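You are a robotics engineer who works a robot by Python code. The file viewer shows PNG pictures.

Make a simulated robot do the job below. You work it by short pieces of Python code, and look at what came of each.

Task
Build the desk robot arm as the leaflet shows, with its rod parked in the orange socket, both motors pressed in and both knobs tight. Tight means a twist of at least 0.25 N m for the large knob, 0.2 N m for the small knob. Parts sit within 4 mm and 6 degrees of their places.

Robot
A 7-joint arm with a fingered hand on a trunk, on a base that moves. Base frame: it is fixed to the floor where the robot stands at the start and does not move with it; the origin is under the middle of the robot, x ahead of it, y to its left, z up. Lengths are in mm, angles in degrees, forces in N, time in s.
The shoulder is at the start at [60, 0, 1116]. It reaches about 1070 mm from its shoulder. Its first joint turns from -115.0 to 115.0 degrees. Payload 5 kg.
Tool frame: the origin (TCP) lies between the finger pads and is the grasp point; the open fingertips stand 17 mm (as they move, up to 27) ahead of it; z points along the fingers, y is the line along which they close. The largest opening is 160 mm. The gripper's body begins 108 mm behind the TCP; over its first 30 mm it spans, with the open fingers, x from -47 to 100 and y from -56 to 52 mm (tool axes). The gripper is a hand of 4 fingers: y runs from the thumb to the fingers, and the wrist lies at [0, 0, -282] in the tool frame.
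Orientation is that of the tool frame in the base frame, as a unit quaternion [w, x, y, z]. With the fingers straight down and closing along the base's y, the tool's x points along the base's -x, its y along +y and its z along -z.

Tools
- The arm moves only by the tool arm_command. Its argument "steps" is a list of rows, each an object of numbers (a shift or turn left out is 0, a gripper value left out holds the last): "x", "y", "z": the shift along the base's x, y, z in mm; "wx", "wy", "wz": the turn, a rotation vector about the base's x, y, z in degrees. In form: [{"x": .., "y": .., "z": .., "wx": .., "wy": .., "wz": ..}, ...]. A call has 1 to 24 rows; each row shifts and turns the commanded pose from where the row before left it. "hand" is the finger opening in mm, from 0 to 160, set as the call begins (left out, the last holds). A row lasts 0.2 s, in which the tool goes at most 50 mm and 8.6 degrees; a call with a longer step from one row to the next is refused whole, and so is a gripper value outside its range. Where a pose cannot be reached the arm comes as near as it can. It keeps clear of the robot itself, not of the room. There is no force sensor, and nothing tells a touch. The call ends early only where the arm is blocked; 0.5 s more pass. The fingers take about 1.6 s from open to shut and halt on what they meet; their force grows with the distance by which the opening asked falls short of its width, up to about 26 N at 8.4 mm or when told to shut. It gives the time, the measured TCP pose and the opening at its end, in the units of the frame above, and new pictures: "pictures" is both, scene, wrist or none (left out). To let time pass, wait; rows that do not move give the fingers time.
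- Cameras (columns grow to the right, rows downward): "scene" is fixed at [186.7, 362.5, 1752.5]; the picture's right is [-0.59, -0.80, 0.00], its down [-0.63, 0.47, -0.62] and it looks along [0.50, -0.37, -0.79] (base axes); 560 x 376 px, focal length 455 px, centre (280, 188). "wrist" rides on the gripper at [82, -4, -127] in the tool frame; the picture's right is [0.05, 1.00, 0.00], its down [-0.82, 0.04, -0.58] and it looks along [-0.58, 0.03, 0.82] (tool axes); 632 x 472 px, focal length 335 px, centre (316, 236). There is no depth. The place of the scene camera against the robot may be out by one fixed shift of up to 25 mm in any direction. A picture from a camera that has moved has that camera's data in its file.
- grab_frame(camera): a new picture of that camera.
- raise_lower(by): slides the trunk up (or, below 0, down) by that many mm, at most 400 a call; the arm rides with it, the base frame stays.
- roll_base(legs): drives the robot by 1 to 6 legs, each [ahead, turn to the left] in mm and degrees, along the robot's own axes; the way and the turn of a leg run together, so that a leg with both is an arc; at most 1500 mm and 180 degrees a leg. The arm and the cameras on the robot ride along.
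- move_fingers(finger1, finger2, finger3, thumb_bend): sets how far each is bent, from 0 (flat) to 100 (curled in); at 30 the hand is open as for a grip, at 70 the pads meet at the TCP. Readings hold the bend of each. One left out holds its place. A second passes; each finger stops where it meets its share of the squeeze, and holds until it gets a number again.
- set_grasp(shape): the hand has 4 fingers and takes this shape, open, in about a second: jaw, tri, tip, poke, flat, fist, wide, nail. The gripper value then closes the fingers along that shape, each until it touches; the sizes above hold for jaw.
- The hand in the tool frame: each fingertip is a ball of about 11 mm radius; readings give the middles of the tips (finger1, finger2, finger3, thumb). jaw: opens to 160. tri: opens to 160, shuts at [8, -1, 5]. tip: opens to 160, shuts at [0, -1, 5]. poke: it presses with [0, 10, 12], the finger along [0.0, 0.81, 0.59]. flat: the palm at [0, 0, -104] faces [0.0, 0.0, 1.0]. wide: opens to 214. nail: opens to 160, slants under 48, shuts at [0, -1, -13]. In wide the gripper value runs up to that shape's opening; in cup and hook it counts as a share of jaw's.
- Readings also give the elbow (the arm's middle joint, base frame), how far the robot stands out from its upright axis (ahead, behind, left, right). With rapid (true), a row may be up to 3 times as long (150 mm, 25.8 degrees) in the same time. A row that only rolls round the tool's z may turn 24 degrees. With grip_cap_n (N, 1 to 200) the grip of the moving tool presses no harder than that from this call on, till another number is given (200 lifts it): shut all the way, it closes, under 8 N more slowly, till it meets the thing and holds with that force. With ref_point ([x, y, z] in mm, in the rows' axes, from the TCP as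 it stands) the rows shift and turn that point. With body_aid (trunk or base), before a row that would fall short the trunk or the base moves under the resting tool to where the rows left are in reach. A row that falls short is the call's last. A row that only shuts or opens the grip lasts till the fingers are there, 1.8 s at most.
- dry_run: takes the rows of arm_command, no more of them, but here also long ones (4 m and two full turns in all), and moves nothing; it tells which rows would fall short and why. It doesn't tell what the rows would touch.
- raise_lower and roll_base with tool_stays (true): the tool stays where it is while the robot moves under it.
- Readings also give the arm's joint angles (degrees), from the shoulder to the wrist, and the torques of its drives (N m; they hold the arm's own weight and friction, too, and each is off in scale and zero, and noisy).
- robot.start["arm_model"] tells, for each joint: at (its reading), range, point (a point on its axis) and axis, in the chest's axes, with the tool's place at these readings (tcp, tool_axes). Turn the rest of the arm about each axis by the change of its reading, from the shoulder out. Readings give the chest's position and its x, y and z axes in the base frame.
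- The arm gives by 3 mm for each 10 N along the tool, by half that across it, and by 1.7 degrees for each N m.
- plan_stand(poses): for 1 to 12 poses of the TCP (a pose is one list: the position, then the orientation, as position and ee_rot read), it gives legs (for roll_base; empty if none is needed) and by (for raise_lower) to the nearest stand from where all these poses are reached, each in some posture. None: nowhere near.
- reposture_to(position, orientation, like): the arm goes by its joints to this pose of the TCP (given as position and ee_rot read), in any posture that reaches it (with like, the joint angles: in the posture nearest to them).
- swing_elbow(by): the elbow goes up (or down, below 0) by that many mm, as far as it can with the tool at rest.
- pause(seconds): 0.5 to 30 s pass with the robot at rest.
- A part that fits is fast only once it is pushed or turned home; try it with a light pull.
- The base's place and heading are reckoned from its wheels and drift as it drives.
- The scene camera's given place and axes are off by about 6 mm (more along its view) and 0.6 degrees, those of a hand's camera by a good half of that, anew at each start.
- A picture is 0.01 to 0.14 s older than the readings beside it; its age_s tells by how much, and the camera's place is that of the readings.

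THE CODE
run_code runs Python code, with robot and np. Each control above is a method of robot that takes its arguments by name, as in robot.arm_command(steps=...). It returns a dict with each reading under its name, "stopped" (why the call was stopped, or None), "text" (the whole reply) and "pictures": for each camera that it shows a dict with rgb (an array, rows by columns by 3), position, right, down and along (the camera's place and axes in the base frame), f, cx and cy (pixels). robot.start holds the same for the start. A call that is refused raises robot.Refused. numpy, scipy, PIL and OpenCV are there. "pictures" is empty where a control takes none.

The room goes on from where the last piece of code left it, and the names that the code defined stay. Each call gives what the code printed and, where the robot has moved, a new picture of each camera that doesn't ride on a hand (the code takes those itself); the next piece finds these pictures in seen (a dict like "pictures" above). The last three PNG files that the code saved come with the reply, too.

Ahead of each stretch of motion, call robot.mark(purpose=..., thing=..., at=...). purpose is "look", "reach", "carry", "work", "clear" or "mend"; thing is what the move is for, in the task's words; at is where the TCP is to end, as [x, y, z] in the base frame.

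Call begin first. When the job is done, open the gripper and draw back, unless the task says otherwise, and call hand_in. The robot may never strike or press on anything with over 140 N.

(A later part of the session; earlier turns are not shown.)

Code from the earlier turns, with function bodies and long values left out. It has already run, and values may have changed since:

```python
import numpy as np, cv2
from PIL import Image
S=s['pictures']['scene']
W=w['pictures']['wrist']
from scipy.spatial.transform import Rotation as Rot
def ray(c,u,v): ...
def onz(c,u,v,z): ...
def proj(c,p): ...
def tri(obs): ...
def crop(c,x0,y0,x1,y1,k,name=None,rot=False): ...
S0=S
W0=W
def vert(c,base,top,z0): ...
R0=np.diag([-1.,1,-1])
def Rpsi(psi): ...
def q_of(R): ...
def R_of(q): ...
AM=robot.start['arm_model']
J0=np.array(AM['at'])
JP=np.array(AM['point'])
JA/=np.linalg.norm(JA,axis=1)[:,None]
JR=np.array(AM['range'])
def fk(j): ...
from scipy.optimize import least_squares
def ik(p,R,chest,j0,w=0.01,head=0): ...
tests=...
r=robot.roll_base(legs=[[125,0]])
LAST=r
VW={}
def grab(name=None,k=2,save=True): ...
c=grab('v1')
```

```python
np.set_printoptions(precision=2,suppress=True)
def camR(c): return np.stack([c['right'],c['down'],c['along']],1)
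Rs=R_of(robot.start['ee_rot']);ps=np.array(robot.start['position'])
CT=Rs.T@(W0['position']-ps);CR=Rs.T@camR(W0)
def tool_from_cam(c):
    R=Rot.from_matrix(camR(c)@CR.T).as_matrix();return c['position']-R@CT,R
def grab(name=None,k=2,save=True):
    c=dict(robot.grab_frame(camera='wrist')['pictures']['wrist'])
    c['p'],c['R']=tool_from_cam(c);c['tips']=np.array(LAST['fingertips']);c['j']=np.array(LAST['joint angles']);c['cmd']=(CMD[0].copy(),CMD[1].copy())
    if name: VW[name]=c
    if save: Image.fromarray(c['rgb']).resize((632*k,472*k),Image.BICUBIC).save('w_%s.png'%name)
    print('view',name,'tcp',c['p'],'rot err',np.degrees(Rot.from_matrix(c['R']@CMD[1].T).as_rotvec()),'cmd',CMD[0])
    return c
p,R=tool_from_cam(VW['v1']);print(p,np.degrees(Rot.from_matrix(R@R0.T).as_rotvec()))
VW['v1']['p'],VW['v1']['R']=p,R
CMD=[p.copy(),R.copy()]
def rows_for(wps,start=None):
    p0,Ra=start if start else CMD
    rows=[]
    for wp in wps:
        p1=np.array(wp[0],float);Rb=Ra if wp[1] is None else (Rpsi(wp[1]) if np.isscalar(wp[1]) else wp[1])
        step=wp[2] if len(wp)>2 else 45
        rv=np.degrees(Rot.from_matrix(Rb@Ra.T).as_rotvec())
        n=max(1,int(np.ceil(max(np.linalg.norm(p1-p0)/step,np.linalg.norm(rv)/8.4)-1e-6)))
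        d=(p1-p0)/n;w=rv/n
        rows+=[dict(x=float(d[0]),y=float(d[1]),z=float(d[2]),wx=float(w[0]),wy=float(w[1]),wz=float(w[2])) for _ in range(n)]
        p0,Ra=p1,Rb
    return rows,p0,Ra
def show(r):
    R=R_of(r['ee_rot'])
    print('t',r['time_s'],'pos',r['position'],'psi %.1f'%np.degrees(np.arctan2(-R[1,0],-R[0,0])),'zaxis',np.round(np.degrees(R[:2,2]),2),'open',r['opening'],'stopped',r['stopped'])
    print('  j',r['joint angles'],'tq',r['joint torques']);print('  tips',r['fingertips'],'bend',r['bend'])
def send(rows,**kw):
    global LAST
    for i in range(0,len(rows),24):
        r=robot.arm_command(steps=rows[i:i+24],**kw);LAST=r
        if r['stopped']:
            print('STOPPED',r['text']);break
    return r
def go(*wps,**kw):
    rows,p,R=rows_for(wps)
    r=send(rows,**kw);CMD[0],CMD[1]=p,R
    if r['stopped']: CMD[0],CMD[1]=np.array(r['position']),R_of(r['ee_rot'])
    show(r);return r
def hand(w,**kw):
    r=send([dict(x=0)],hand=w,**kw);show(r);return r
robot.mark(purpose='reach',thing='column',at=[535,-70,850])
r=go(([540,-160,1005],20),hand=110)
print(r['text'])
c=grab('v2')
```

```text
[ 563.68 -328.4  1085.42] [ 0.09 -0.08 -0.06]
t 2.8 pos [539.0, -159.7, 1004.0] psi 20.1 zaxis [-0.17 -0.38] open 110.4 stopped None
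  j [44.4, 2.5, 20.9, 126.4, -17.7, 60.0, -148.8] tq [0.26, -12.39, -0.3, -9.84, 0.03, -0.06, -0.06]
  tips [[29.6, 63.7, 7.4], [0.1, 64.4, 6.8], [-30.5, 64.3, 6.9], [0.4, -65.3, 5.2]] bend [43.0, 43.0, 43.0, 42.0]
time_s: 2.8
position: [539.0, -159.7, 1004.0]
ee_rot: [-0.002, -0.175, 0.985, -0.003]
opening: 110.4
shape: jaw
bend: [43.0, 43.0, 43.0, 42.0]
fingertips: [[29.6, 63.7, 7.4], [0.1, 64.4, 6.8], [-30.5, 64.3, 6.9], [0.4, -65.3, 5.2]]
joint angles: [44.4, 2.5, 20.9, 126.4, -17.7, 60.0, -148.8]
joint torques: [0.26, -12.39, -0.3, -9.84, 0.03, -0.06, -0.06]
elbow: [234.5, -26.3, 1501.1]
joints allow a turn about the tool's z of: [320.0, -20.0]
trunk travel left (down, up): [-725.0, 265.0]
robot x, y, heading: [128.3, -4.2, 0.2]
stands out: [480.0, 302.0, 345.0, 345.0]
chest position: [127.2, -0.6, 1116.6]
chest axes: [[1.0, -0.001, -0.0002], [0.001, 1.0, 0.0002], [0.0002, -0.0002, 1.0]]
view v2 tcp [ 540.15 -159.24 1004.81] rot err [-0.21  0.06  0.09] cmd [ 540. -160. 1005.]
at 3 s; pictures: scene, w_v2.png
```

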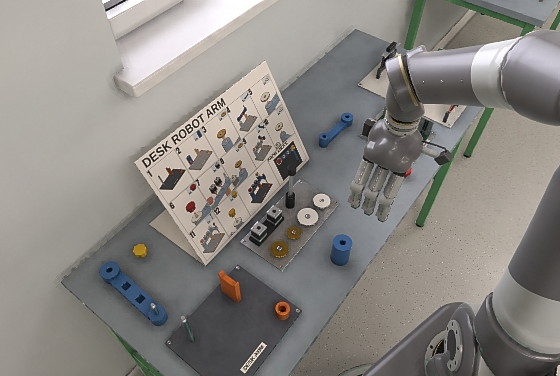

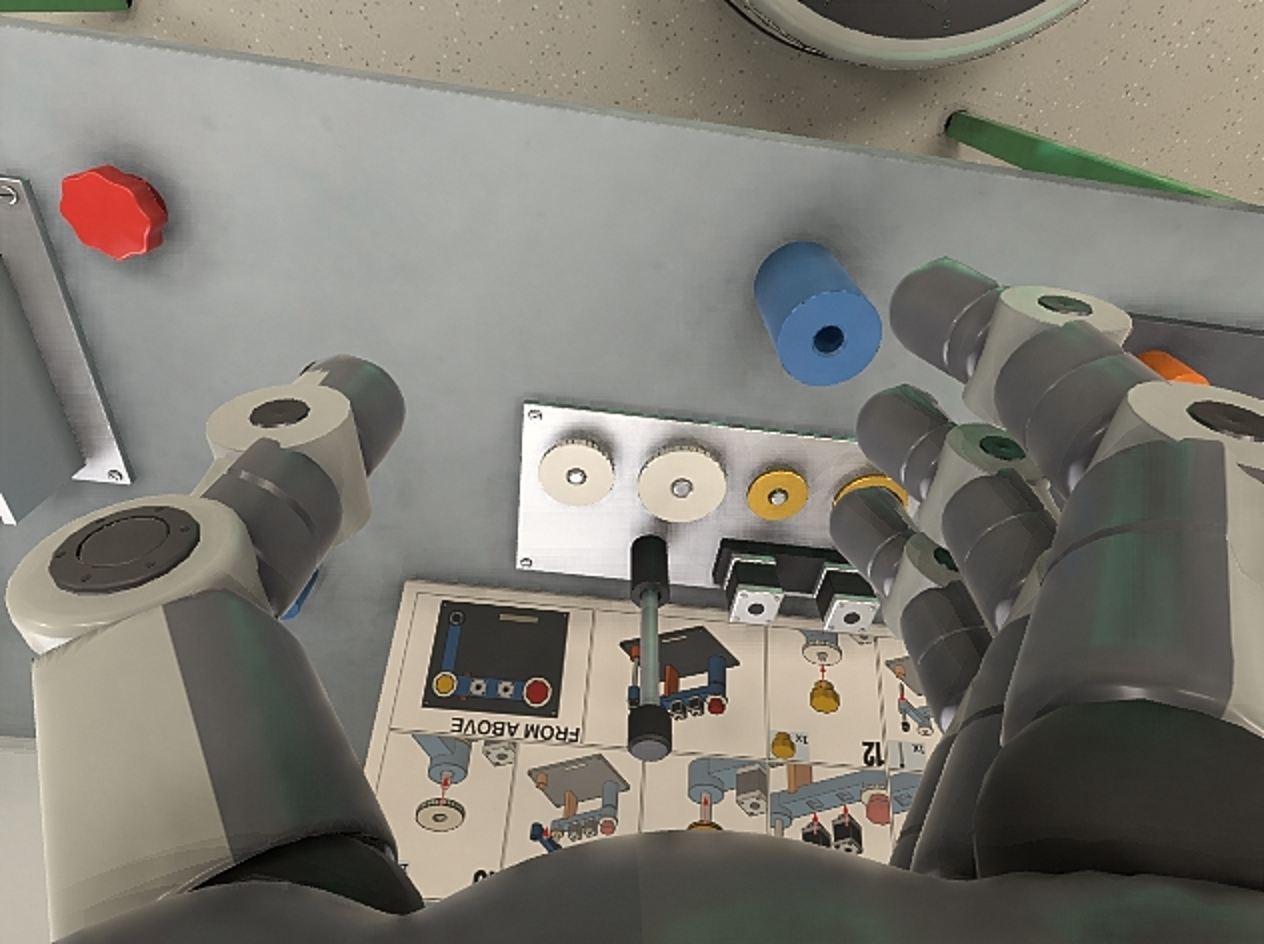

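```python
for i in range(3):
    c2=grab(save=False)
    print(np.abs(c2['rgb'].astype(int)-c['rgb']).mean(),c2['right']*1000,c2['age_s'])
crop(c,190,280,480,430,5,'a.png',rot=True)
crop(c,240,100,480,330,5,'b.png')
```

```text
view None tcp [ 540.15 -159.24 1004.81] rot err [-0.21  0.06  0.09] cmd [ 540. -160. 1005.]
2.688168222126868 [-391.8  920.    -3.9] 0.106
view None tcp [ 540.15 -159.24 1004.81] rot err [-0.21  0.06  0.09] cmd [ 540. -160. 1005.]
7.543694799041694 [-391.8  920.    -3.9] 0.106
view None tcp [ 540.15 -159.24 1004.81] rot err [-0.21  0.06  0.09] cmd [ 540. -160. 1005.]
14.497614290567117 [-391.8  920.    -3.9] 0.106
at 3 s; pictures: a.png, b.png
```

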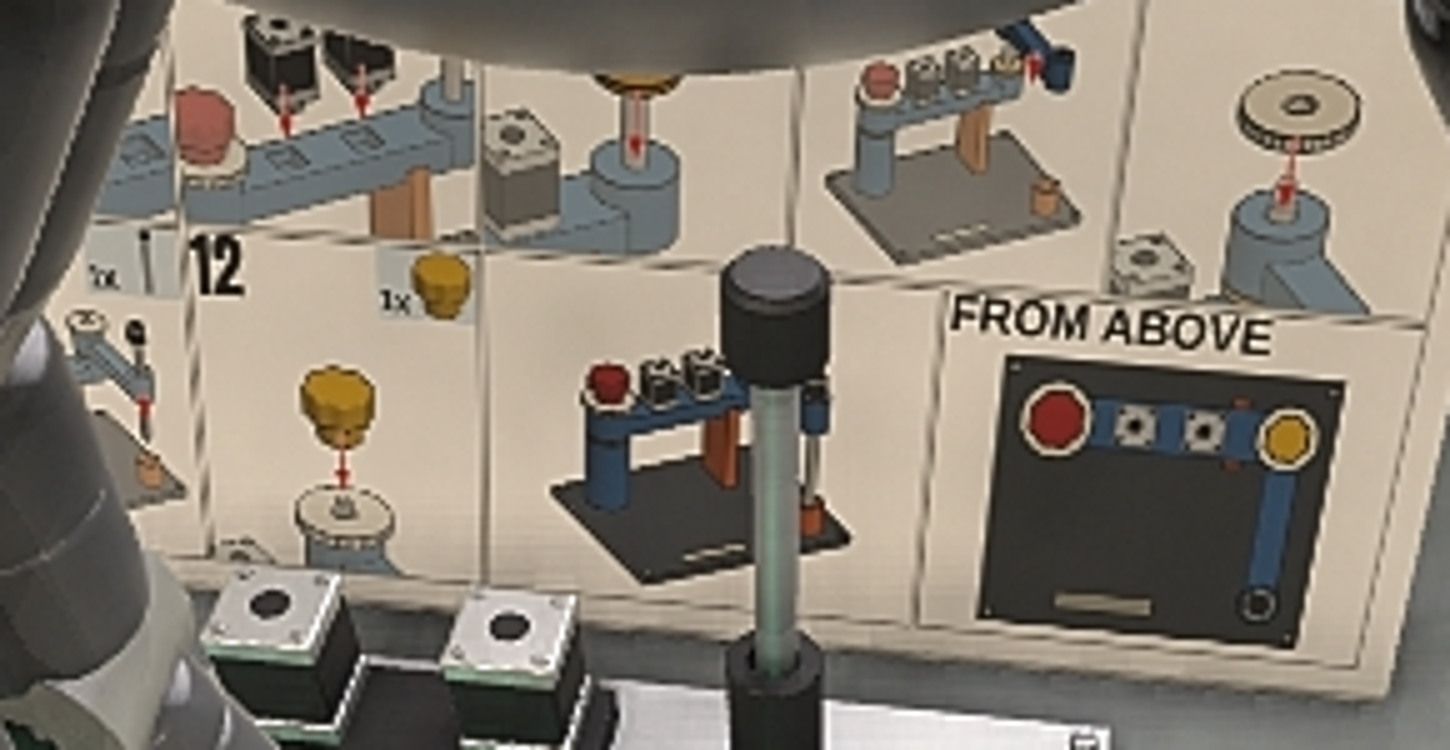

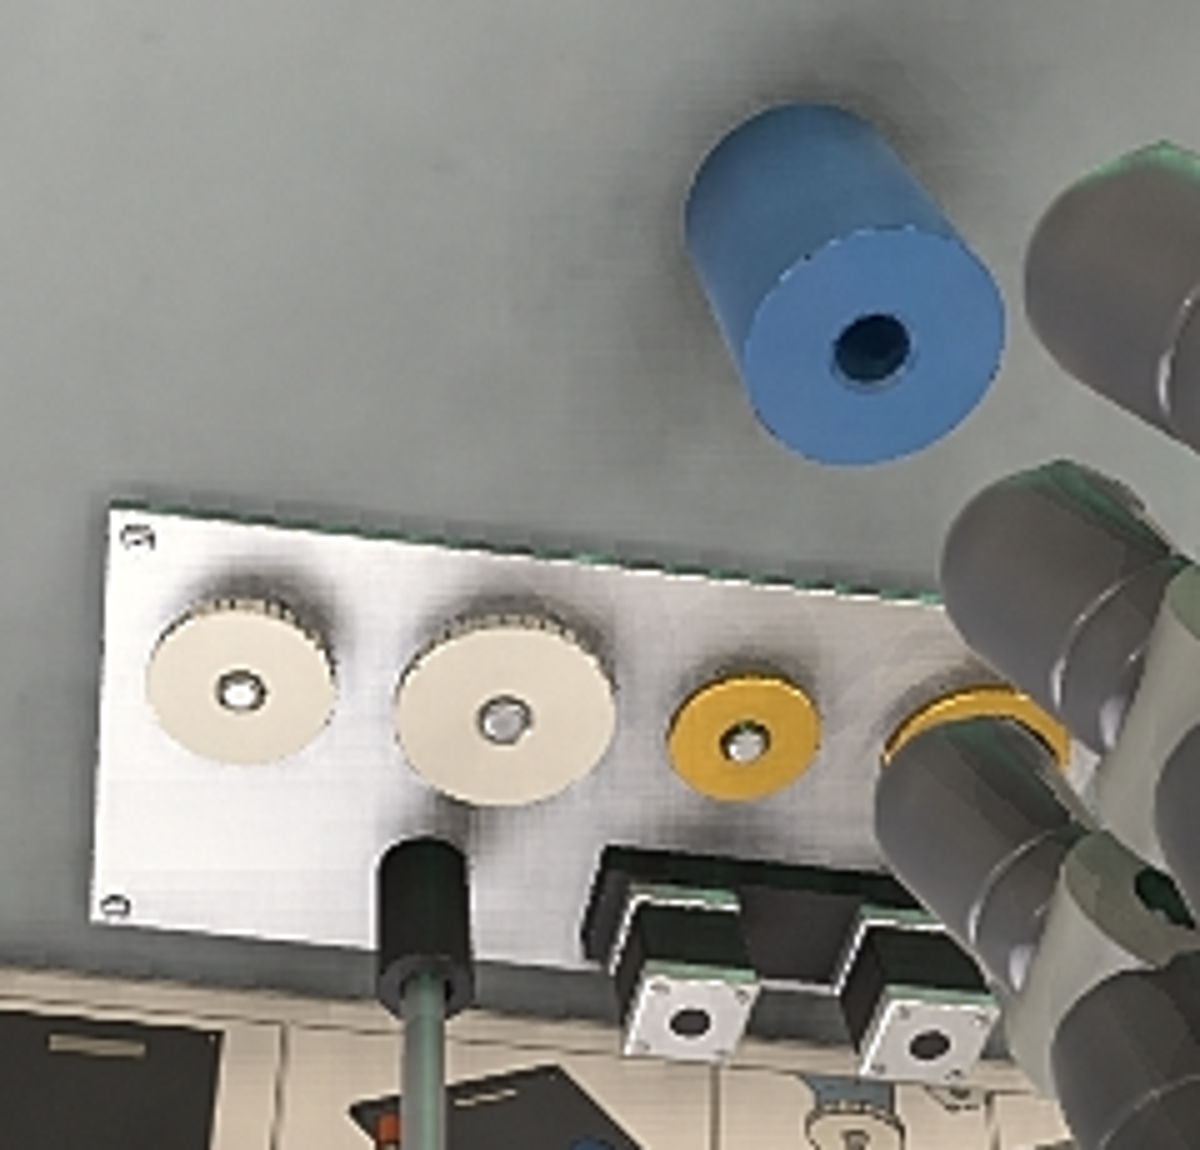

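```python
from scipy.ndimage import map_coordinates, gaussian_filter
def basis(n):
    n=np.array(n,float);n/=np.linalg.norm(n);a=np.array([1.,0,0])-n*n[0];a/=np.linalg.norm(a);return a,np.cross(n,a),n
def circ(C,r,th,n=(0,0,1)):
    a,b,_=basis(n);return np.array(C)+r*(np.outer(np.cos(th),a)+np.outer(np.sin(th),b))
def samp(c,uv):
    im=c['rgb'].astype(float)
    return np.stack([map_coordinates(im[...,k],[uv[...,1]-0.5,uv[...,0]-0.5],order=1,mode='nearest') for k in range(3)],-1)
def edge_search(c,uv,nrm,rng=3,minmag=6):
    s=np.arange(-rng-1,rng+1.01,0.25)
    P=uv[:,None,:]+s[None,:,None]*nrm[:,None,:]
    tg=np.stack([-nrm[:,1],nrm[:,0]],1)[:,None,:]
    v=(samp(c,P)+samp(c,P+0.7*tg)+samp(c,P-0.7*tg))/3
    g=np.linalg.norm(v[:,6:]-v[:,:-6],axis=2);ss=s[3:-3]
    g=gaussian_filter(g,(0,1.5));i=np.argmax(g,1);ok=(i>0)&(i<len(ss)-1)&(g.max(1)>minmag)
    i=np.clip(i,1,len(ss)-2);k=np.arange(len(i));a,b,d=g[k,i-1],g[k,i],g[k,i+1]
    off=ss[i]+0.25*0.5*(a-d)/np.where(abs(a-2*b+d)>1e-6,a-2*b+d,-1e-6)
    ok&=(uv[:,0]>1)&(uv[:,0]<c['rgb'].shape[1]-1)&(uv[:,1]>1)&(uv[:,1]<c['rgb'].shape[0]-1)
    return uv+off[:,None]*nrm,ok
def circ_uvn(c,C,r,th,n=(0,0,1)):
    uv=proj(c,circ(C,r,th,n));t=proj(c,circ(C,r,th+0.01,n))-uv;t/=np.linalg.norm(t,axis=1)[:,None]
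    return uv,np.stack([t[:,1],-t[:,0]],1)
def fitcirc(views,C,r,fixr=False,fixz=False,rngs=(5,3,2,1.5),arcs=None,n=(0,0,1),quiet=False):
    x=np.r_[C,r].astype(float);free=[0,1]+([] if fixz else [2])+([] if fixr else [3])
    for rng in rngs:
        obs=[]
        for i,c in enumerate(views):
            th=np.radians(np.arange(0,360,4.)) if (arcs is None or arcs[i] is None) else np.radians(np.concatenate([np.arange(a,b,3.) for a,b in arcs[i]]))
            uv,nr=circ_uvn(c,x[:3],x[3],th,n);e,ok=edge_search(c,uv,nr,rng);obs.append((c,th[ok],e[ok],nr[ok]))
        def f(y):
            z=x.copy();z[free]=y
            return np.concatenate([((proj(c,circ(z[:3],z[3],th,n))-e)*nr).sum(1) for c,th,e,nr in obs])
        s=least_squares(f,x[free],loss='cauchy',f_scale=0.5);x[free]=s.x
    if not quiet: print('circle',x,'med res %.2f n %d'%(np.median(abs(s.fun)),len(s.fun)))
    return x
from PIL import ImageDraw
def overlay(c,curves,box=None,k=4,name='o.png',pad=25,rot=False):
    uvs=[proj(c,np.atleast_2d(q)) for q in curves]
    if box is None:
        al=np.vstack(uvs);box=[int(al[:,0].min()-pad),int(al[:,1].min()-pad),int(al[:,0].max()+pad),int(al[:,1].max()+pad)]
    if k is None: k=max(1,int(1100/max(box[2]-box[0],box[3]-box[1])))
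    im=crop(c,*box,k);d=ImageDraw.Draw(im);cols=['red','lime','yellow','magenta','cyan','orange']
    for i,uv in enumerate(uvs):
        for u,v in (uv-box[:2])*k: d.ellipse([u-1.2,v-1.2,u+1.2,v+1.2],fill=cols[i%6])
    if rot: im=im.rotate(180)
    if name: im.save(name)
    return im
TT=np.radians(np.arange(0,360,6.))
def side(ims,name):
    w=sum(i.width for i in ims);h=max(i.height for i in ims);o=Image.new('RGB',(w,h));x=0
    for i in ims:o.paste(i,(x,0));x+=i.width
    o.save(name)
v1,v2=VW['v1'],VW['v2']
print(tri([(v1,1164/2,178/2),(v2,240+872/5,100+349/5)]))
p=tri([(v1,1164/2,178/2),(v2,240+872/5,100+349/5)])[0]
col=fitcirc([v1,v2],p,21)
h=fitcirc([v1,v2],col[:3],6,rngs=(2,1.5))
side([overlay(c,[circ(col[:3],col[3],TT),circ(h[:3],h[3],TT),circ([col[0],col[1],800],col[3],TT)],k=5,name=None) for c in (v1,v2)],'o.png')
for n,a,b in [('scr',(864,348),(535,414)),('scr2',(867,483),(526,563)),('gearS',(911,387),(576,476)),('scr3',(539,502),(114,476)),('scr4',(463,307),(8,193))]:
    print(n,tri([(v1,a[0]/2,a[1]/2),(v2,b[0]/2,b[1]/2)]))
```

```text
(array([541.7 , -65.5 , 858.67]), [array([0.2, 1.1]), array([ 0.1, -1.2])])
circle [542.52 -64.64 858.73  22.52] med res 0.41 n 171
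circle [542.51 -64.9  858.24   6.34] med res 0.29 n 180
scr (array([ 665.11, -167.17,  798.27]), [array([0. , 0.2]), array([-0. , -0.2])])
scr2 (array([ 775.49, -136.92,  799.63]), [array([0.2, 0.5]), array([-0.1, -0.7])])
gearS (array([ 686.43, -133.28,  811.85]), [array([0.3, 0.8]), array([-0.1, -0.9])])
scr3 (array([ 802.81, -387.55,  803.74]), [array([0.1, 0.3]), array([ 0. , -0.3])])
scr4 (array([ 648.03, -432.18,  800.95]), [array([-0.1, -0.4]), array([0.2, 0.6])])
at 3 s; pictures: o.png
```

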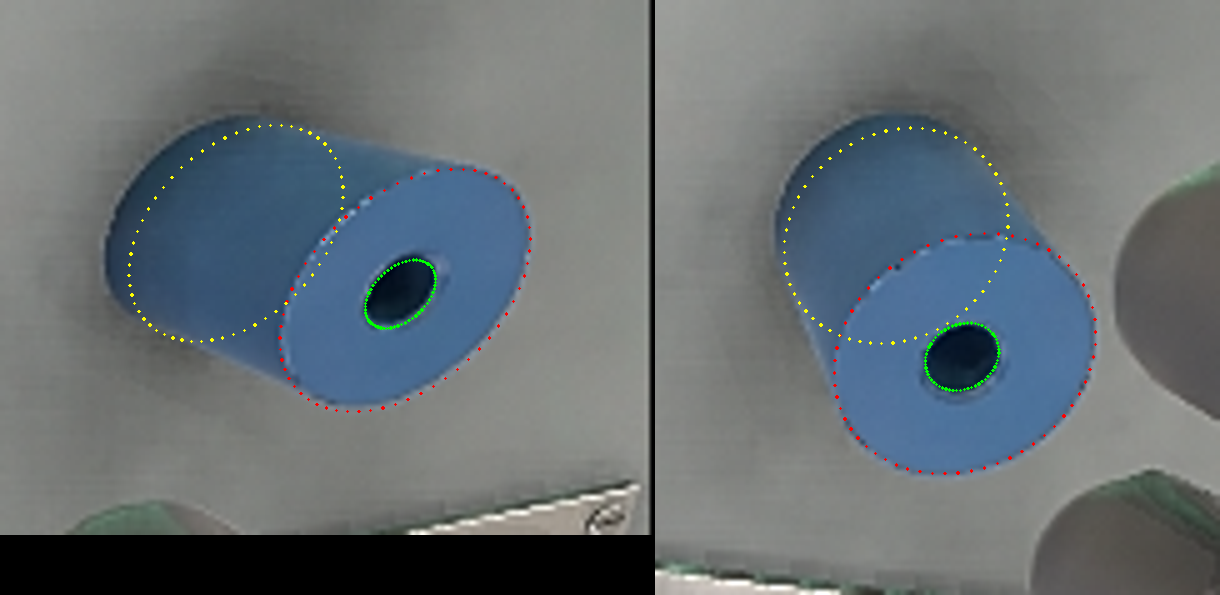

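```python
r=go(([542,-65,905],35),hand=80)
c=grab('v3')
```

```text
t 4.2 pos [541.9, -63.6, 904.1] psi 34.8 zaxis [-0.08 -0.14] open 78.6 stopped None
  j [34.7, 11.2, 26.1, 135.7, -19.1, 40.0, -136.9] tq [0.71, -14.02, 0.93, -7.11, 0.02, -0.18, -0.03]
  tips [[29.8, 49.7, 6.1], [1.2, 50.1, 6.1], [-29.8, 50.1, 6.7], [0.4, -51.8, 4.1]] bend [50.0, 50.0, 50.0, 50.0]
view v3 tcp [542.81 -65.05 905.3 ] rot err [-0.07  0.03 -0.27] cmd [542. -65. 905.]
at 4 s; pictures: scene, w_v3.png
```

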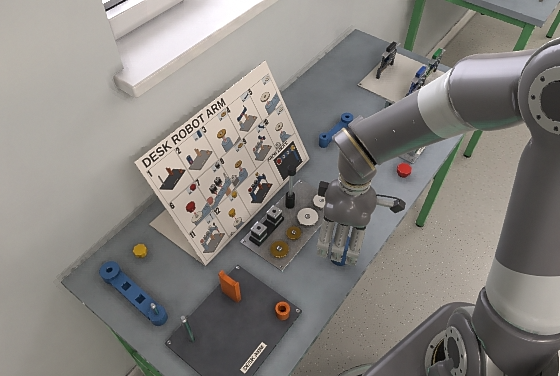

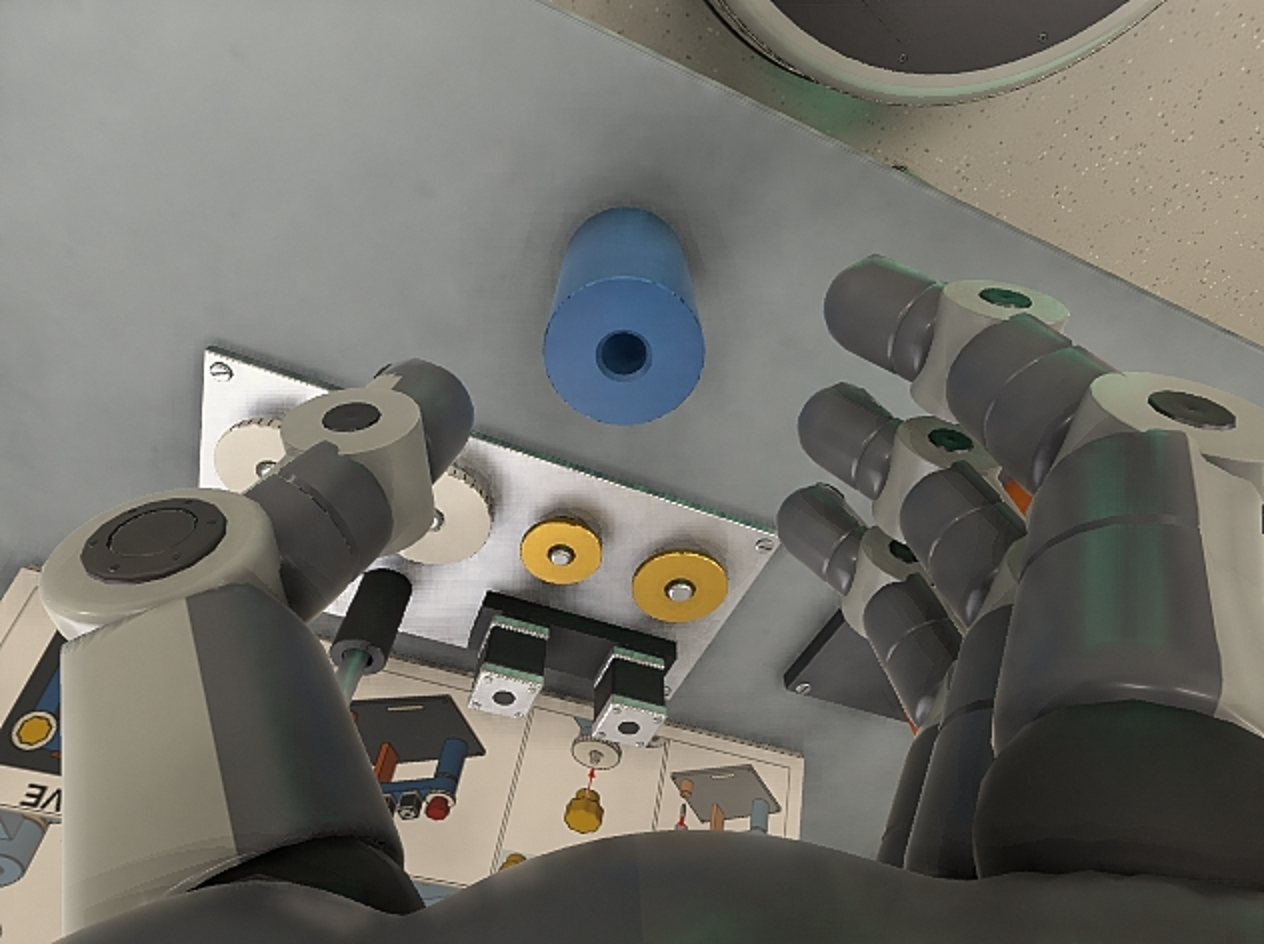

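```python
def sil(c,C,r):
    d=np.array(C)-c['position'];L=np.linalg.norm(d);return circ(C-d/L*r*r/L,r*np.sqrt(1-r*r/L/L),TT,d+[1e-3,0,0])
v3=VW['v3']
def tipsw(c): return [c['p']+c['R']@t for t in c['tips']]
overlay(v3,[sil(v3,t,11) for t in tipsw(v3)],box=[160,100,500,320],k=4,name='a.png')
col=fitcirc([v2,v3],col[:3],22.5)
b=fitcirc([v2,v3],[col[0],col[1],793],22.5,fixr=True,arcs=[[(150,280)],[(150,280)]])
side([overlay(c,[circ(col[:3],col[3],TT),circ(b[:3],b[3],TT)],k=5,name=None) for c in (v2,v3)],'o.png')
for n,a,b_ in [('scr',(535,414),(220,371)),('brassS',(778,496),(561,555)),('mot2',(756,609),(505,697)),('mot1',(852,618),(628,728))]:
    print(n,tri([(v2,a[0]/2,a[1]/2),(v3,b_[0]/2,b_[1]/2)]))
print(tri([(v1,1247/2,271/2),(v3,765/2,545/2)]))
```

```text
circle [539.8  -69.77 870.4   21.43] med res 0.19 n 162
circle [541.22 -68.71 800.77  22.5 ] med res 0.19 n 87
scr (array([ 660.21, -167.49,  807.62]), [array([0.1, 0.4]), array([-0. , -0.7])])
brassS (array([648.77, -21.09, 820.27]), [array([-0., -0.]), array([-0.,  0.])])
mot2 (array([713.28,  -4.34, 846.48]), [array([-0.2, -0.2]), array([0.2, 0.3])])
mot1 (array([694.27,  50.42, 849.7 ]), [array([-0.4, -0.3]), array([0.4, 0.5])])
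(array([600.51,  55.72, 802.46]), [array([0.5, 0.5]), array([-0.2, -0.9])])
at 4 s; pictures: a.png, o.png
```

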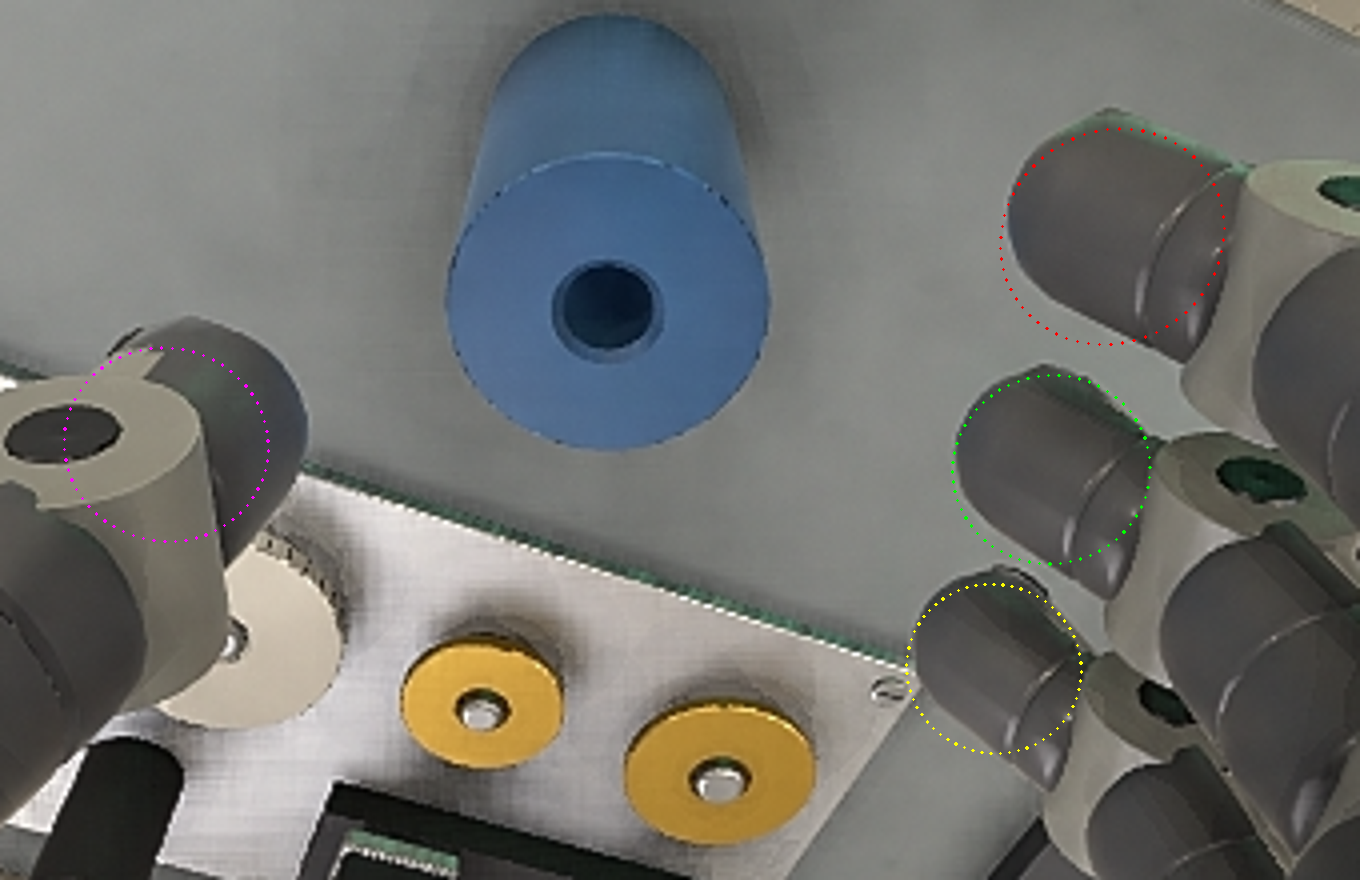

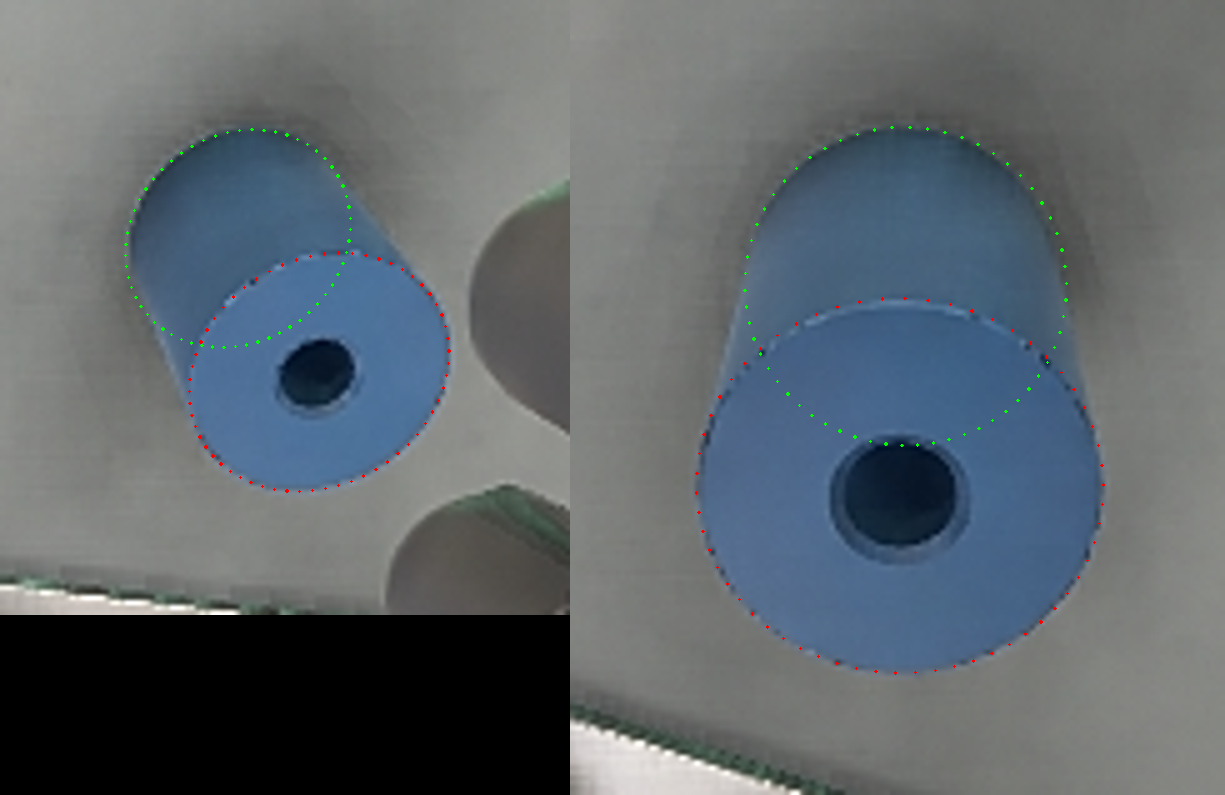

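```python
v0=dict(W0);v0['p'],v0['R']=tool_from_cam(W0);v0['tips']=np.array(robot.start['fingertips']);VW['v0']=v0
VW['S']=dict(S0)
FT={};OB={}
SIG={'v0':(3,.3),'v1':(1.5,.25)}
CAL=dict(cam=np.zeros(8),S=np.zeros(6),dv={})
def rv2m(w): return cv2.Rodrigues(np.radians(np.array(w,float)))[0]
def camv(n,cal=None):
    cal=cal or CAL;c=VW[n];o=dict(c)
    if n[0]=='S':
        Rc=rv2m(cal['S'][3:])@camR(c);o['position']=c['position']+cal['S'][:3]
    else:
        d=cal['dv'].get(n,np.zeros(6));R=rv2m(d[3:])@c['R'];p=c['p']+d[:3]
        o['p'],o['R']=p,R;o['position']=p+R@(CT+cal['cam'][:3]);Rc=R@rv2m(cal['cam'][3:6])@CR;o['f']=c['f']*(1+cal['cam'][6]/100)
    o['right'],o['down'],o['along']=Rc.T;return o
def feat(n,p,r=None): FT[n]=np.r_[p,r if r else 0.].astype(float)
def obsc(vn,fn,uv=None,rngs=(3,2,1.5),arcs=None,usesize=True,sig=0.3):
    c=camv(vn);F=FT[fn];C=F[:3] if uv is None else onz(c,uv[0],uv[1],F[2])
    x=fitcirc([c],C,F[3],fixz=True,rngs=rngs,arcs=[arcs],quiet=True,fixr=not usesize)
    OB[(vn,fn)]=dict(uv=proj(c,x[:3]),ratio=(x[3]/(c['position'][2]-x[2]) if usesize else None),sig=sig,x=x)
    return x
def obsp(vn,fn,uv,sig=0.5): OB[(vn,fn)]=dict(uv=np.array(uv,float),ratio=None,sig=sig,x=None)
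def sheet(keys,name='o.png',sz=220,cols=6):
    keys=list(keys);rows=(len(keys)+cols-1)//cols;o=Image.new('RGB',(sz*cols,sz*rows))
    for i,(vn,fn) in enumerate(keys):
        c=camv(vn);ob=OB[(vn,fn)];F=FT[fn];C=onz(c,*ob['uv'],F[2])
        r=ob['ratio']*(c['position'][2]-F[2]) if ob['ratio'] else max(F[3],.3)
        cu=circ(C,r,TT[::2]);uv=proj(c,cu);h=int(max(np.abs(uv-ob['uv']).max()*1.25+3,9));u,v=ob['uv'].astype(int)
        k=max(1,int(np.ceil(sz/(2*h))))
        im=overlay(c,[cu,C],box=[u-h,v-h,u+h,v+h],k=k,name=None).resize((sz,sz));ImageDraw.Draw(im).text((2,2),vn+' '+fn,fill='yellow');o.paste(im,(sz*(i%cols),sz*(i//cols)))
    o.save(name)
PRI=[]  # extra priors: functions of FT-like dict
def ba(verbose=True,thr=1.0):
    from scipy.sparse import lil_matrix
    vs=sorted({v for v,f in OB if v[0]!='S'});fs=sorted({f for v,f in OB})
    x0=np.r_[CAL['cam'],CAL['S'],np.concatenate([CAL['dv'].get(v,np.zeros(6)) for v in vs]),np.concatenate([FT[f] for f in fs])]
    F0={f:FT[f].copy() for f in fs}
    def un(x):
        cal=dict(cam=x[:8],S=x[8:14],dv={v:x[14+6*i:20+6*i] for i,v in enumerate(vs)});o=14+6*len(vs)
        return cal,{f:x[o+4*i:o+4*i+4] for i,f in enumerate(fs)}
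    keys=list(OB);allv=sorted({v for v,f in OB})
    def res(x):
        cal,F=un(x);cs={v:camv(v,cal) for v in allv};r=[]
        for v,f in keys:
            ob=OB[(v,f)];c=cs[v];e=(proj(c,F[f][:3])-ob['uv'])/ob['sig']
            h=c['position'][2]-F[f][2]
            s=(F[f][3]/h-ob['ratio'])*c['f']*h/np.linalg.norm(c['position']-F[f][:3])/0.25 if ob['ratio'] else 0
            r+=[e[0],e[1],s]
        r=np.array(r);r=np.sign(r)*np.sqrt(2*4*(np.sqrt(1+r*r/4)-1))
        pr=[cal['cam']/[2.5,2.5,2.5,.35,.35,.35,.1,1],cal['S']/[12,12,12,.6,.6,.6]]
        for v in vs:
            a,b=SIG.get(v,(.5,.12));pr.append(cal['dv'][v]/[a,a,a,b,b,b])
        for f in fs: pr.append((F[f]-F0[f])/[100,100,100,20])
        for g in PRI: pr.append(np.atleast_1d(g(F)))
        return np.r_[r,np.concatenate(pr)]
    s=least_squares(res,x0,method='lm');cal,F=un(s.x)
    CAL.update(cal);FT.update({k:v.copy() for k,v in F.items()})
    cov=np.linalg.inv(s.jac.T@s.jac);sd=np.sqrt(np.diag(cov));cs,Fs=un(sd)
    global SD;SD=Fs
    if verbose:
        print('cost',round(2*s.cost,1),'nobs',len(keys),'cam',CAL['cam'],'+-',cs['cam']);print('S',CAL['S'])
        if verbose>1 or len(vs)<8:
            for v in vs: print(' ',v,CAL['dv'][v])
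        for v,f in keys:
            e=proj(camv(v),FT[f][:3])-OB[(v,f)]['uv']
            if np.linalg.norm(e)>thr: print('  big',v,f,e)
def pf(*names):
    for f in names or FT: print(f,FT[f],'+-',SD.get(f))
feat('colT',[540,-69,868],21.5);feat('t1',[662,-167,804],4);feat('t2',[773,-137,804],4);feat('t3',[600,55,804],4)
feat('wS',[684,-134,818],20);feat('wL',[667,-76,818],24);feat('bS',[649,-21,818],16);feat('bL',[633,35,818],20)
feat('m1',[694,50,848],4.5);feat('m2',[713,-4,848],4.5);feat('k3',[802,-387,804],4);feat('k4',[647,-431,804],4);feat('foreA',[872,-390,822],14);feat('foreB',[846,-277,828],12)
for v,f,uv in [('v1','colT',(1165,177)),('v2','colT',(829,338)),('v3','colT',(624,353)),('S','colT',(1027*2/3,727*2/3)),
 ('v0','wS',(866,530)),('v1','wS',(911,387)),('v2','wS',(576,476)),('v2','wL',(681,486)),('v2','bS',(778,495)),('v3','bS',(561,553)),('v3','bL',(680,589)),
 ('S','wS',(965*2/3,602*2/3)),('S','wL',(922*2/3,649*2/3)),('S','bS',(881*2/3,699*2/3)),('S','bL',(838*2/3,748*2/3)),
 ('v2','m2',(756,609)),('v3','m2',(505,697)),('v2','m1',(852,618)),('v3','m1',(628,728))]:
    obsc(v,f,np.array(uv)/2,usesize=(v!='S' and f[0]!='m'),sig=.3)
for v,f,uv in [('v0','t1',(824,495)),('v1','t1',(864,348)),('v2','t1',(535,414)),('v3','t1',(220,371)),('v0','t2',(831,597)),('v1','t2',(867,483)),('v2','t2',(526,563)),('v1','t3',(1247,271)),('v3','t3',(765,545)),
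 ('v0','k3',(543,613)),('v1','k3',(539,502)),('v2','k3',(114,476)),('v0','k4',(479,463)),('v1','k4',(463,307)),('v2','k4',(8,193))]:
    obsp(v,f,np.array(uv)/2)
for f,uv in [('m1',(220+310/8,140+703/8)),('m2',(220+433/8,140+569/8)),('t1',(220+930/8,140+498/8)),('t2',(220+645/8,140+334/8)),('t3',(220+487/8,140+1014/8))]: obsp('S',f,uv)
sheet(OB,cols=8,sz=180)
ba();pf()
```

```text
cost 25.9 nobs 39 cam [-0.27  0.01 -0.08 -0.06 -0.34 -0.16  0.    0.  ] +- [2.15 2.07 2.46 0.2  0.24 0.27 0.1  1.  ]
S [11.1   3.77 -2.71  0.01 -0.01 -0.43]
  v0 [ 2.54 -0.8   1.27  0.01 -0.11 -0.05]
  v1 [-0.9   0.73  1.1   0.15 -0.01 -0.13]
  v2 [ 0.12 -0.24 -0.19 -0.11 -0.01  0.05]
  v3 [-0.12  0.18  0.03  0.09  0.01  0.01]
colT [542.12 -67.36 866.83  21.86] +- [2.57 2.35 3.09 0.23]
t1 [ 665.23 -166.2   803.84    4.  ] +- [ 3.18  2.57  3.25 20.  ]
t2 [ 775.89 -135.3   803.56    4.  ] +- [ 3.95  2.98  3.71 20.  ]
t3 [602.55  59.58 802.78   4.  ] +- [ 3.05  3.04  3.55 20.  ]
wS [ 686.89 -132.05  817.27   21.9 ] +- [3.32 2.66 3.35 0.25]
wL [669.35 -73.12 818.64  25.79] +- [3.27 2.69 3.41 0.35]
bS [654.31 -16.47 814.8   18.  ] +- [3.2  2.76 3.34 0.24]
bL [637.87  37.22 816.29  21.79] +- [3.14 2.92 3.35 0.31]
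m1 [697.7   54.57 848.66   4.5 ] +- [ 3.49  3.13  3.29 20.  ]
m2 [714.3   -2.82 848.39   4.5 ] +- [ 3.54  2.95  3.25 20.  ]
k3 [ 804.9  -385.22  806.54    4.  ] +- [ 4.69  3.38  4.2  20.  ]
k4 [ 649.65 -429.76  803.43    4.  ] +- [ 3.63  3.05  3.97 20.  ]
foreA [ 872. -390.  822.   14.] +- None
foreB [ 846. -277.  828.   12.] +- None
at 4 s; pictures: o.png
```

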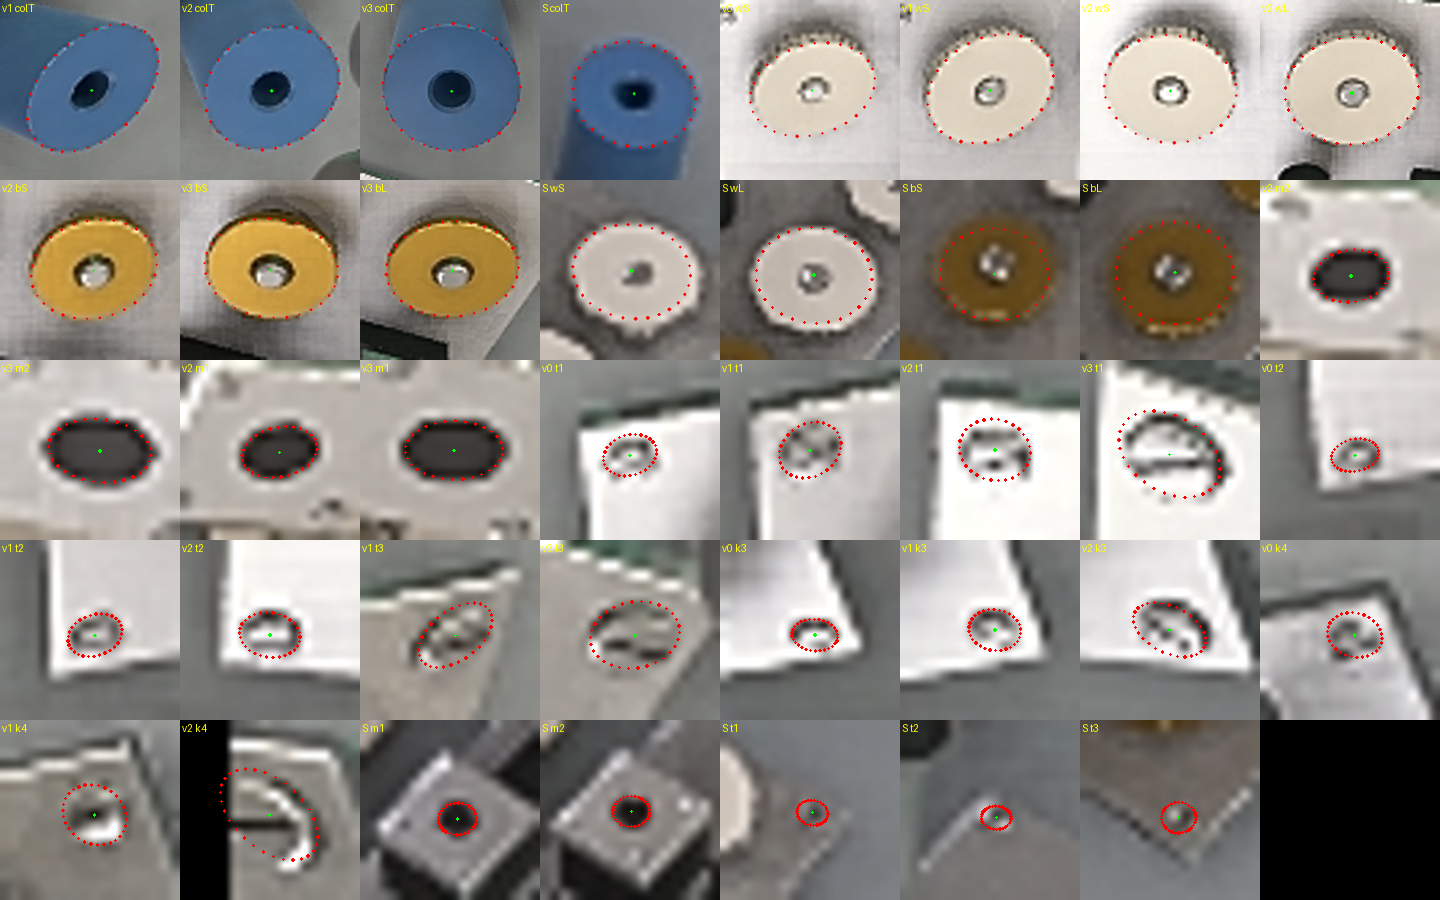

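```python
r=go(([543,-66.8,866],35,20),([543,-66.8,855],35,11),hand=66)
c=grab('v4')
r=hand(33,grip_cap_n=18)
c=grab('v5')
```

```text
t 5.3 pos [540.2, -65.8, 855.9] psi 34.8 zaxis [ 0.03 -0.11] open 61.6 stopped None
  j [31.2, 18.8, 22.5, 136.6, -23.8, 31.2, -128.3] tq [0.21, -15.7, 0.96, -5.9, 0.01, -0.27, -0.02]
  tips [[29.8, 41.4, 7.7], [-0.1, 41.7, 7.2], [-30.1, 41.7, 7.2], [0.3, -42.8, 4.8]] bend [54.0, 54.0, 54.0, 55.0]
view v4 tcp [543.6  -65.56 855.26] rot err [ 0.09  0.01 -0.34] cmd [543.  -66.8 855. ]
t 6.6 pos [540.4, -65.9, 855.9] psi 34.8 zaxis [ 0.03 -0.11] open 34.4 stopped None
  j [31.3, 18.8, 22.5, 136.6, -23.8, 31.1, -128.4] tq [0.23, -14.77, 1.03, -5.68, 0.0, -0.14, -0.11]
  tips [[30.2, 21.7, 4.3], [0.6, 34.6, 6.9], [-29.5, 21.7, 4.7], [0.7, -26.5, 3.0]] bend [66.0, 58.0, 66.0, 62.0]
view v5 tcp [543.76 -65.63 855.31] rot err [ 0.1  -0.02 -0.33] cmd [543.  -66.8 855. ]
at 7 s; pictures: scene, w_v4.png, w_v5.png
```

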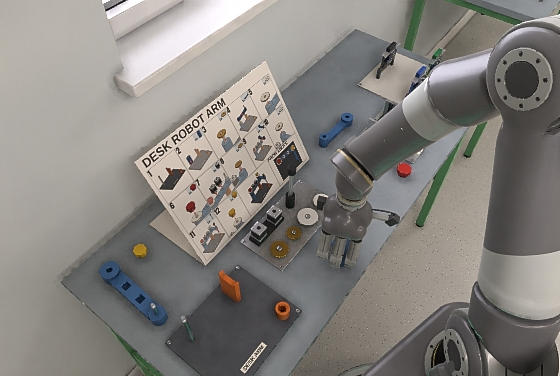

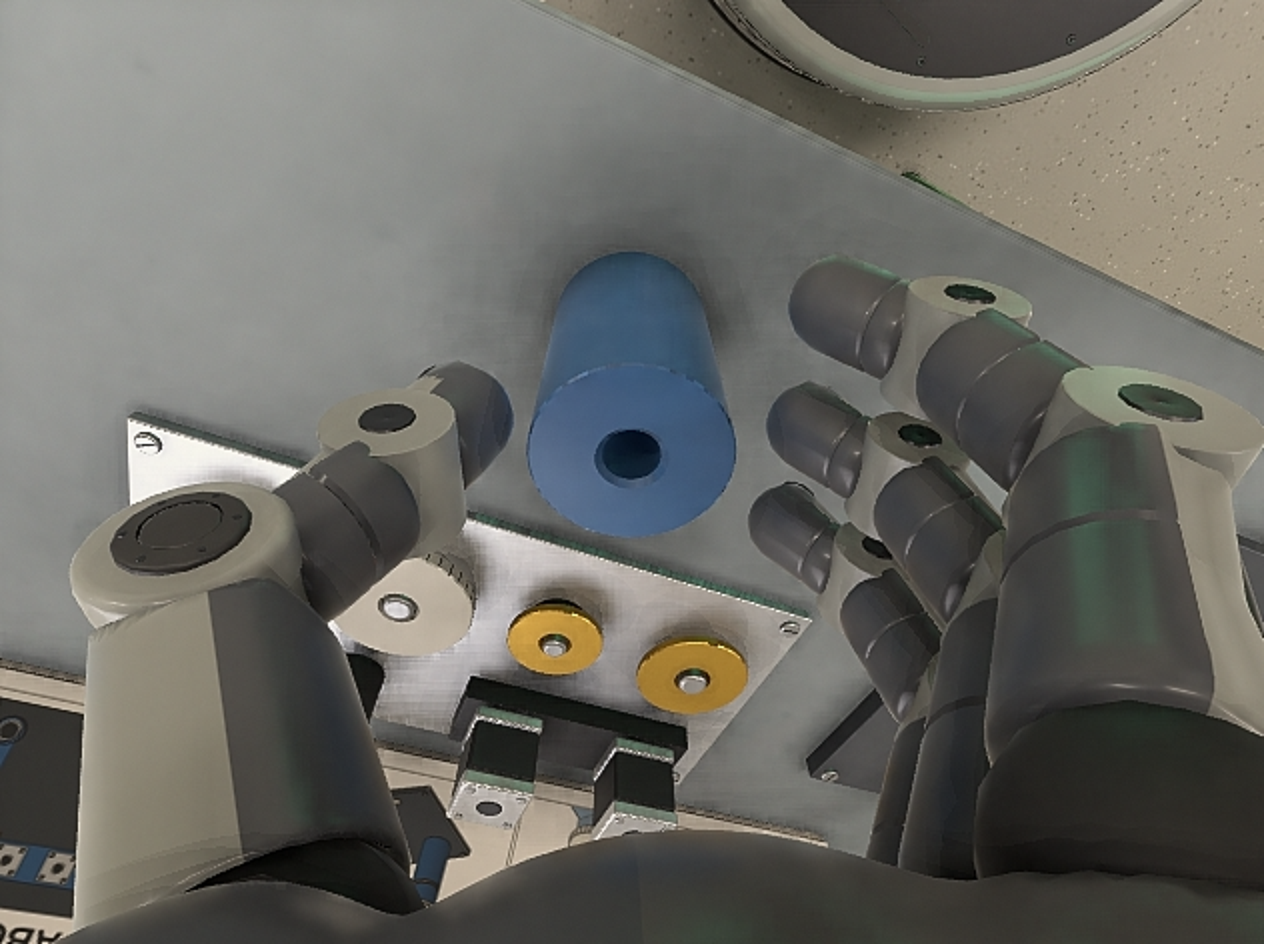

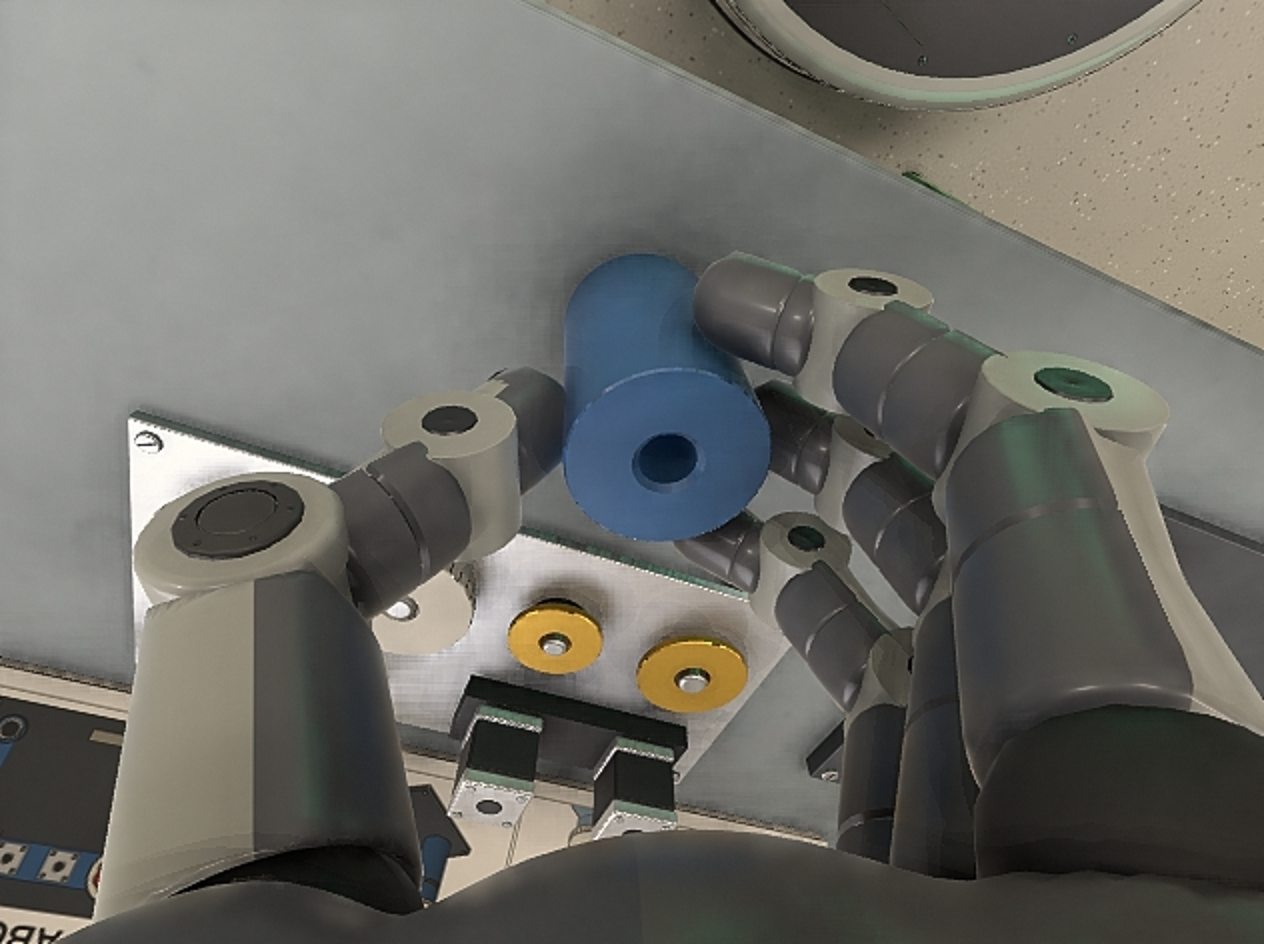

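```python
robot.mark(purpose='carry',thing='column',at=[577,313,862])
r=go(([543,-66,885],35,15),([548,0,975],15,40),([570,205,1000],-35,42))
c=grab('v6')
```

```text
t 9.5 pos [569.1, 207.0, 999.6] psi -35.3 zaxis [-0.36 -0.37] open 34.8 stopped None
  j [4.2, 11.4, 35.9, 118.3, -25.4, 62.2, -35.2] tq [0.33, -14.78, 1.35, -9.97, 0.0, -0.24, -0.06]
  tips [[30.2, 24.2, 4.9], [0.7, 31.6, 7.2], [-30.5, 24.2, 4.9], [0.0, -29.9, 4.1]] bend [63.0, 59.0, 63.0, 61.0]
view v6 tcp [ 569.31  206.98 1000.29] rot err [-0.31  0.12 -0.16] cmd [ 570.  205. 1000.]
at 9 s; pictures: scene, w_v6.png
```

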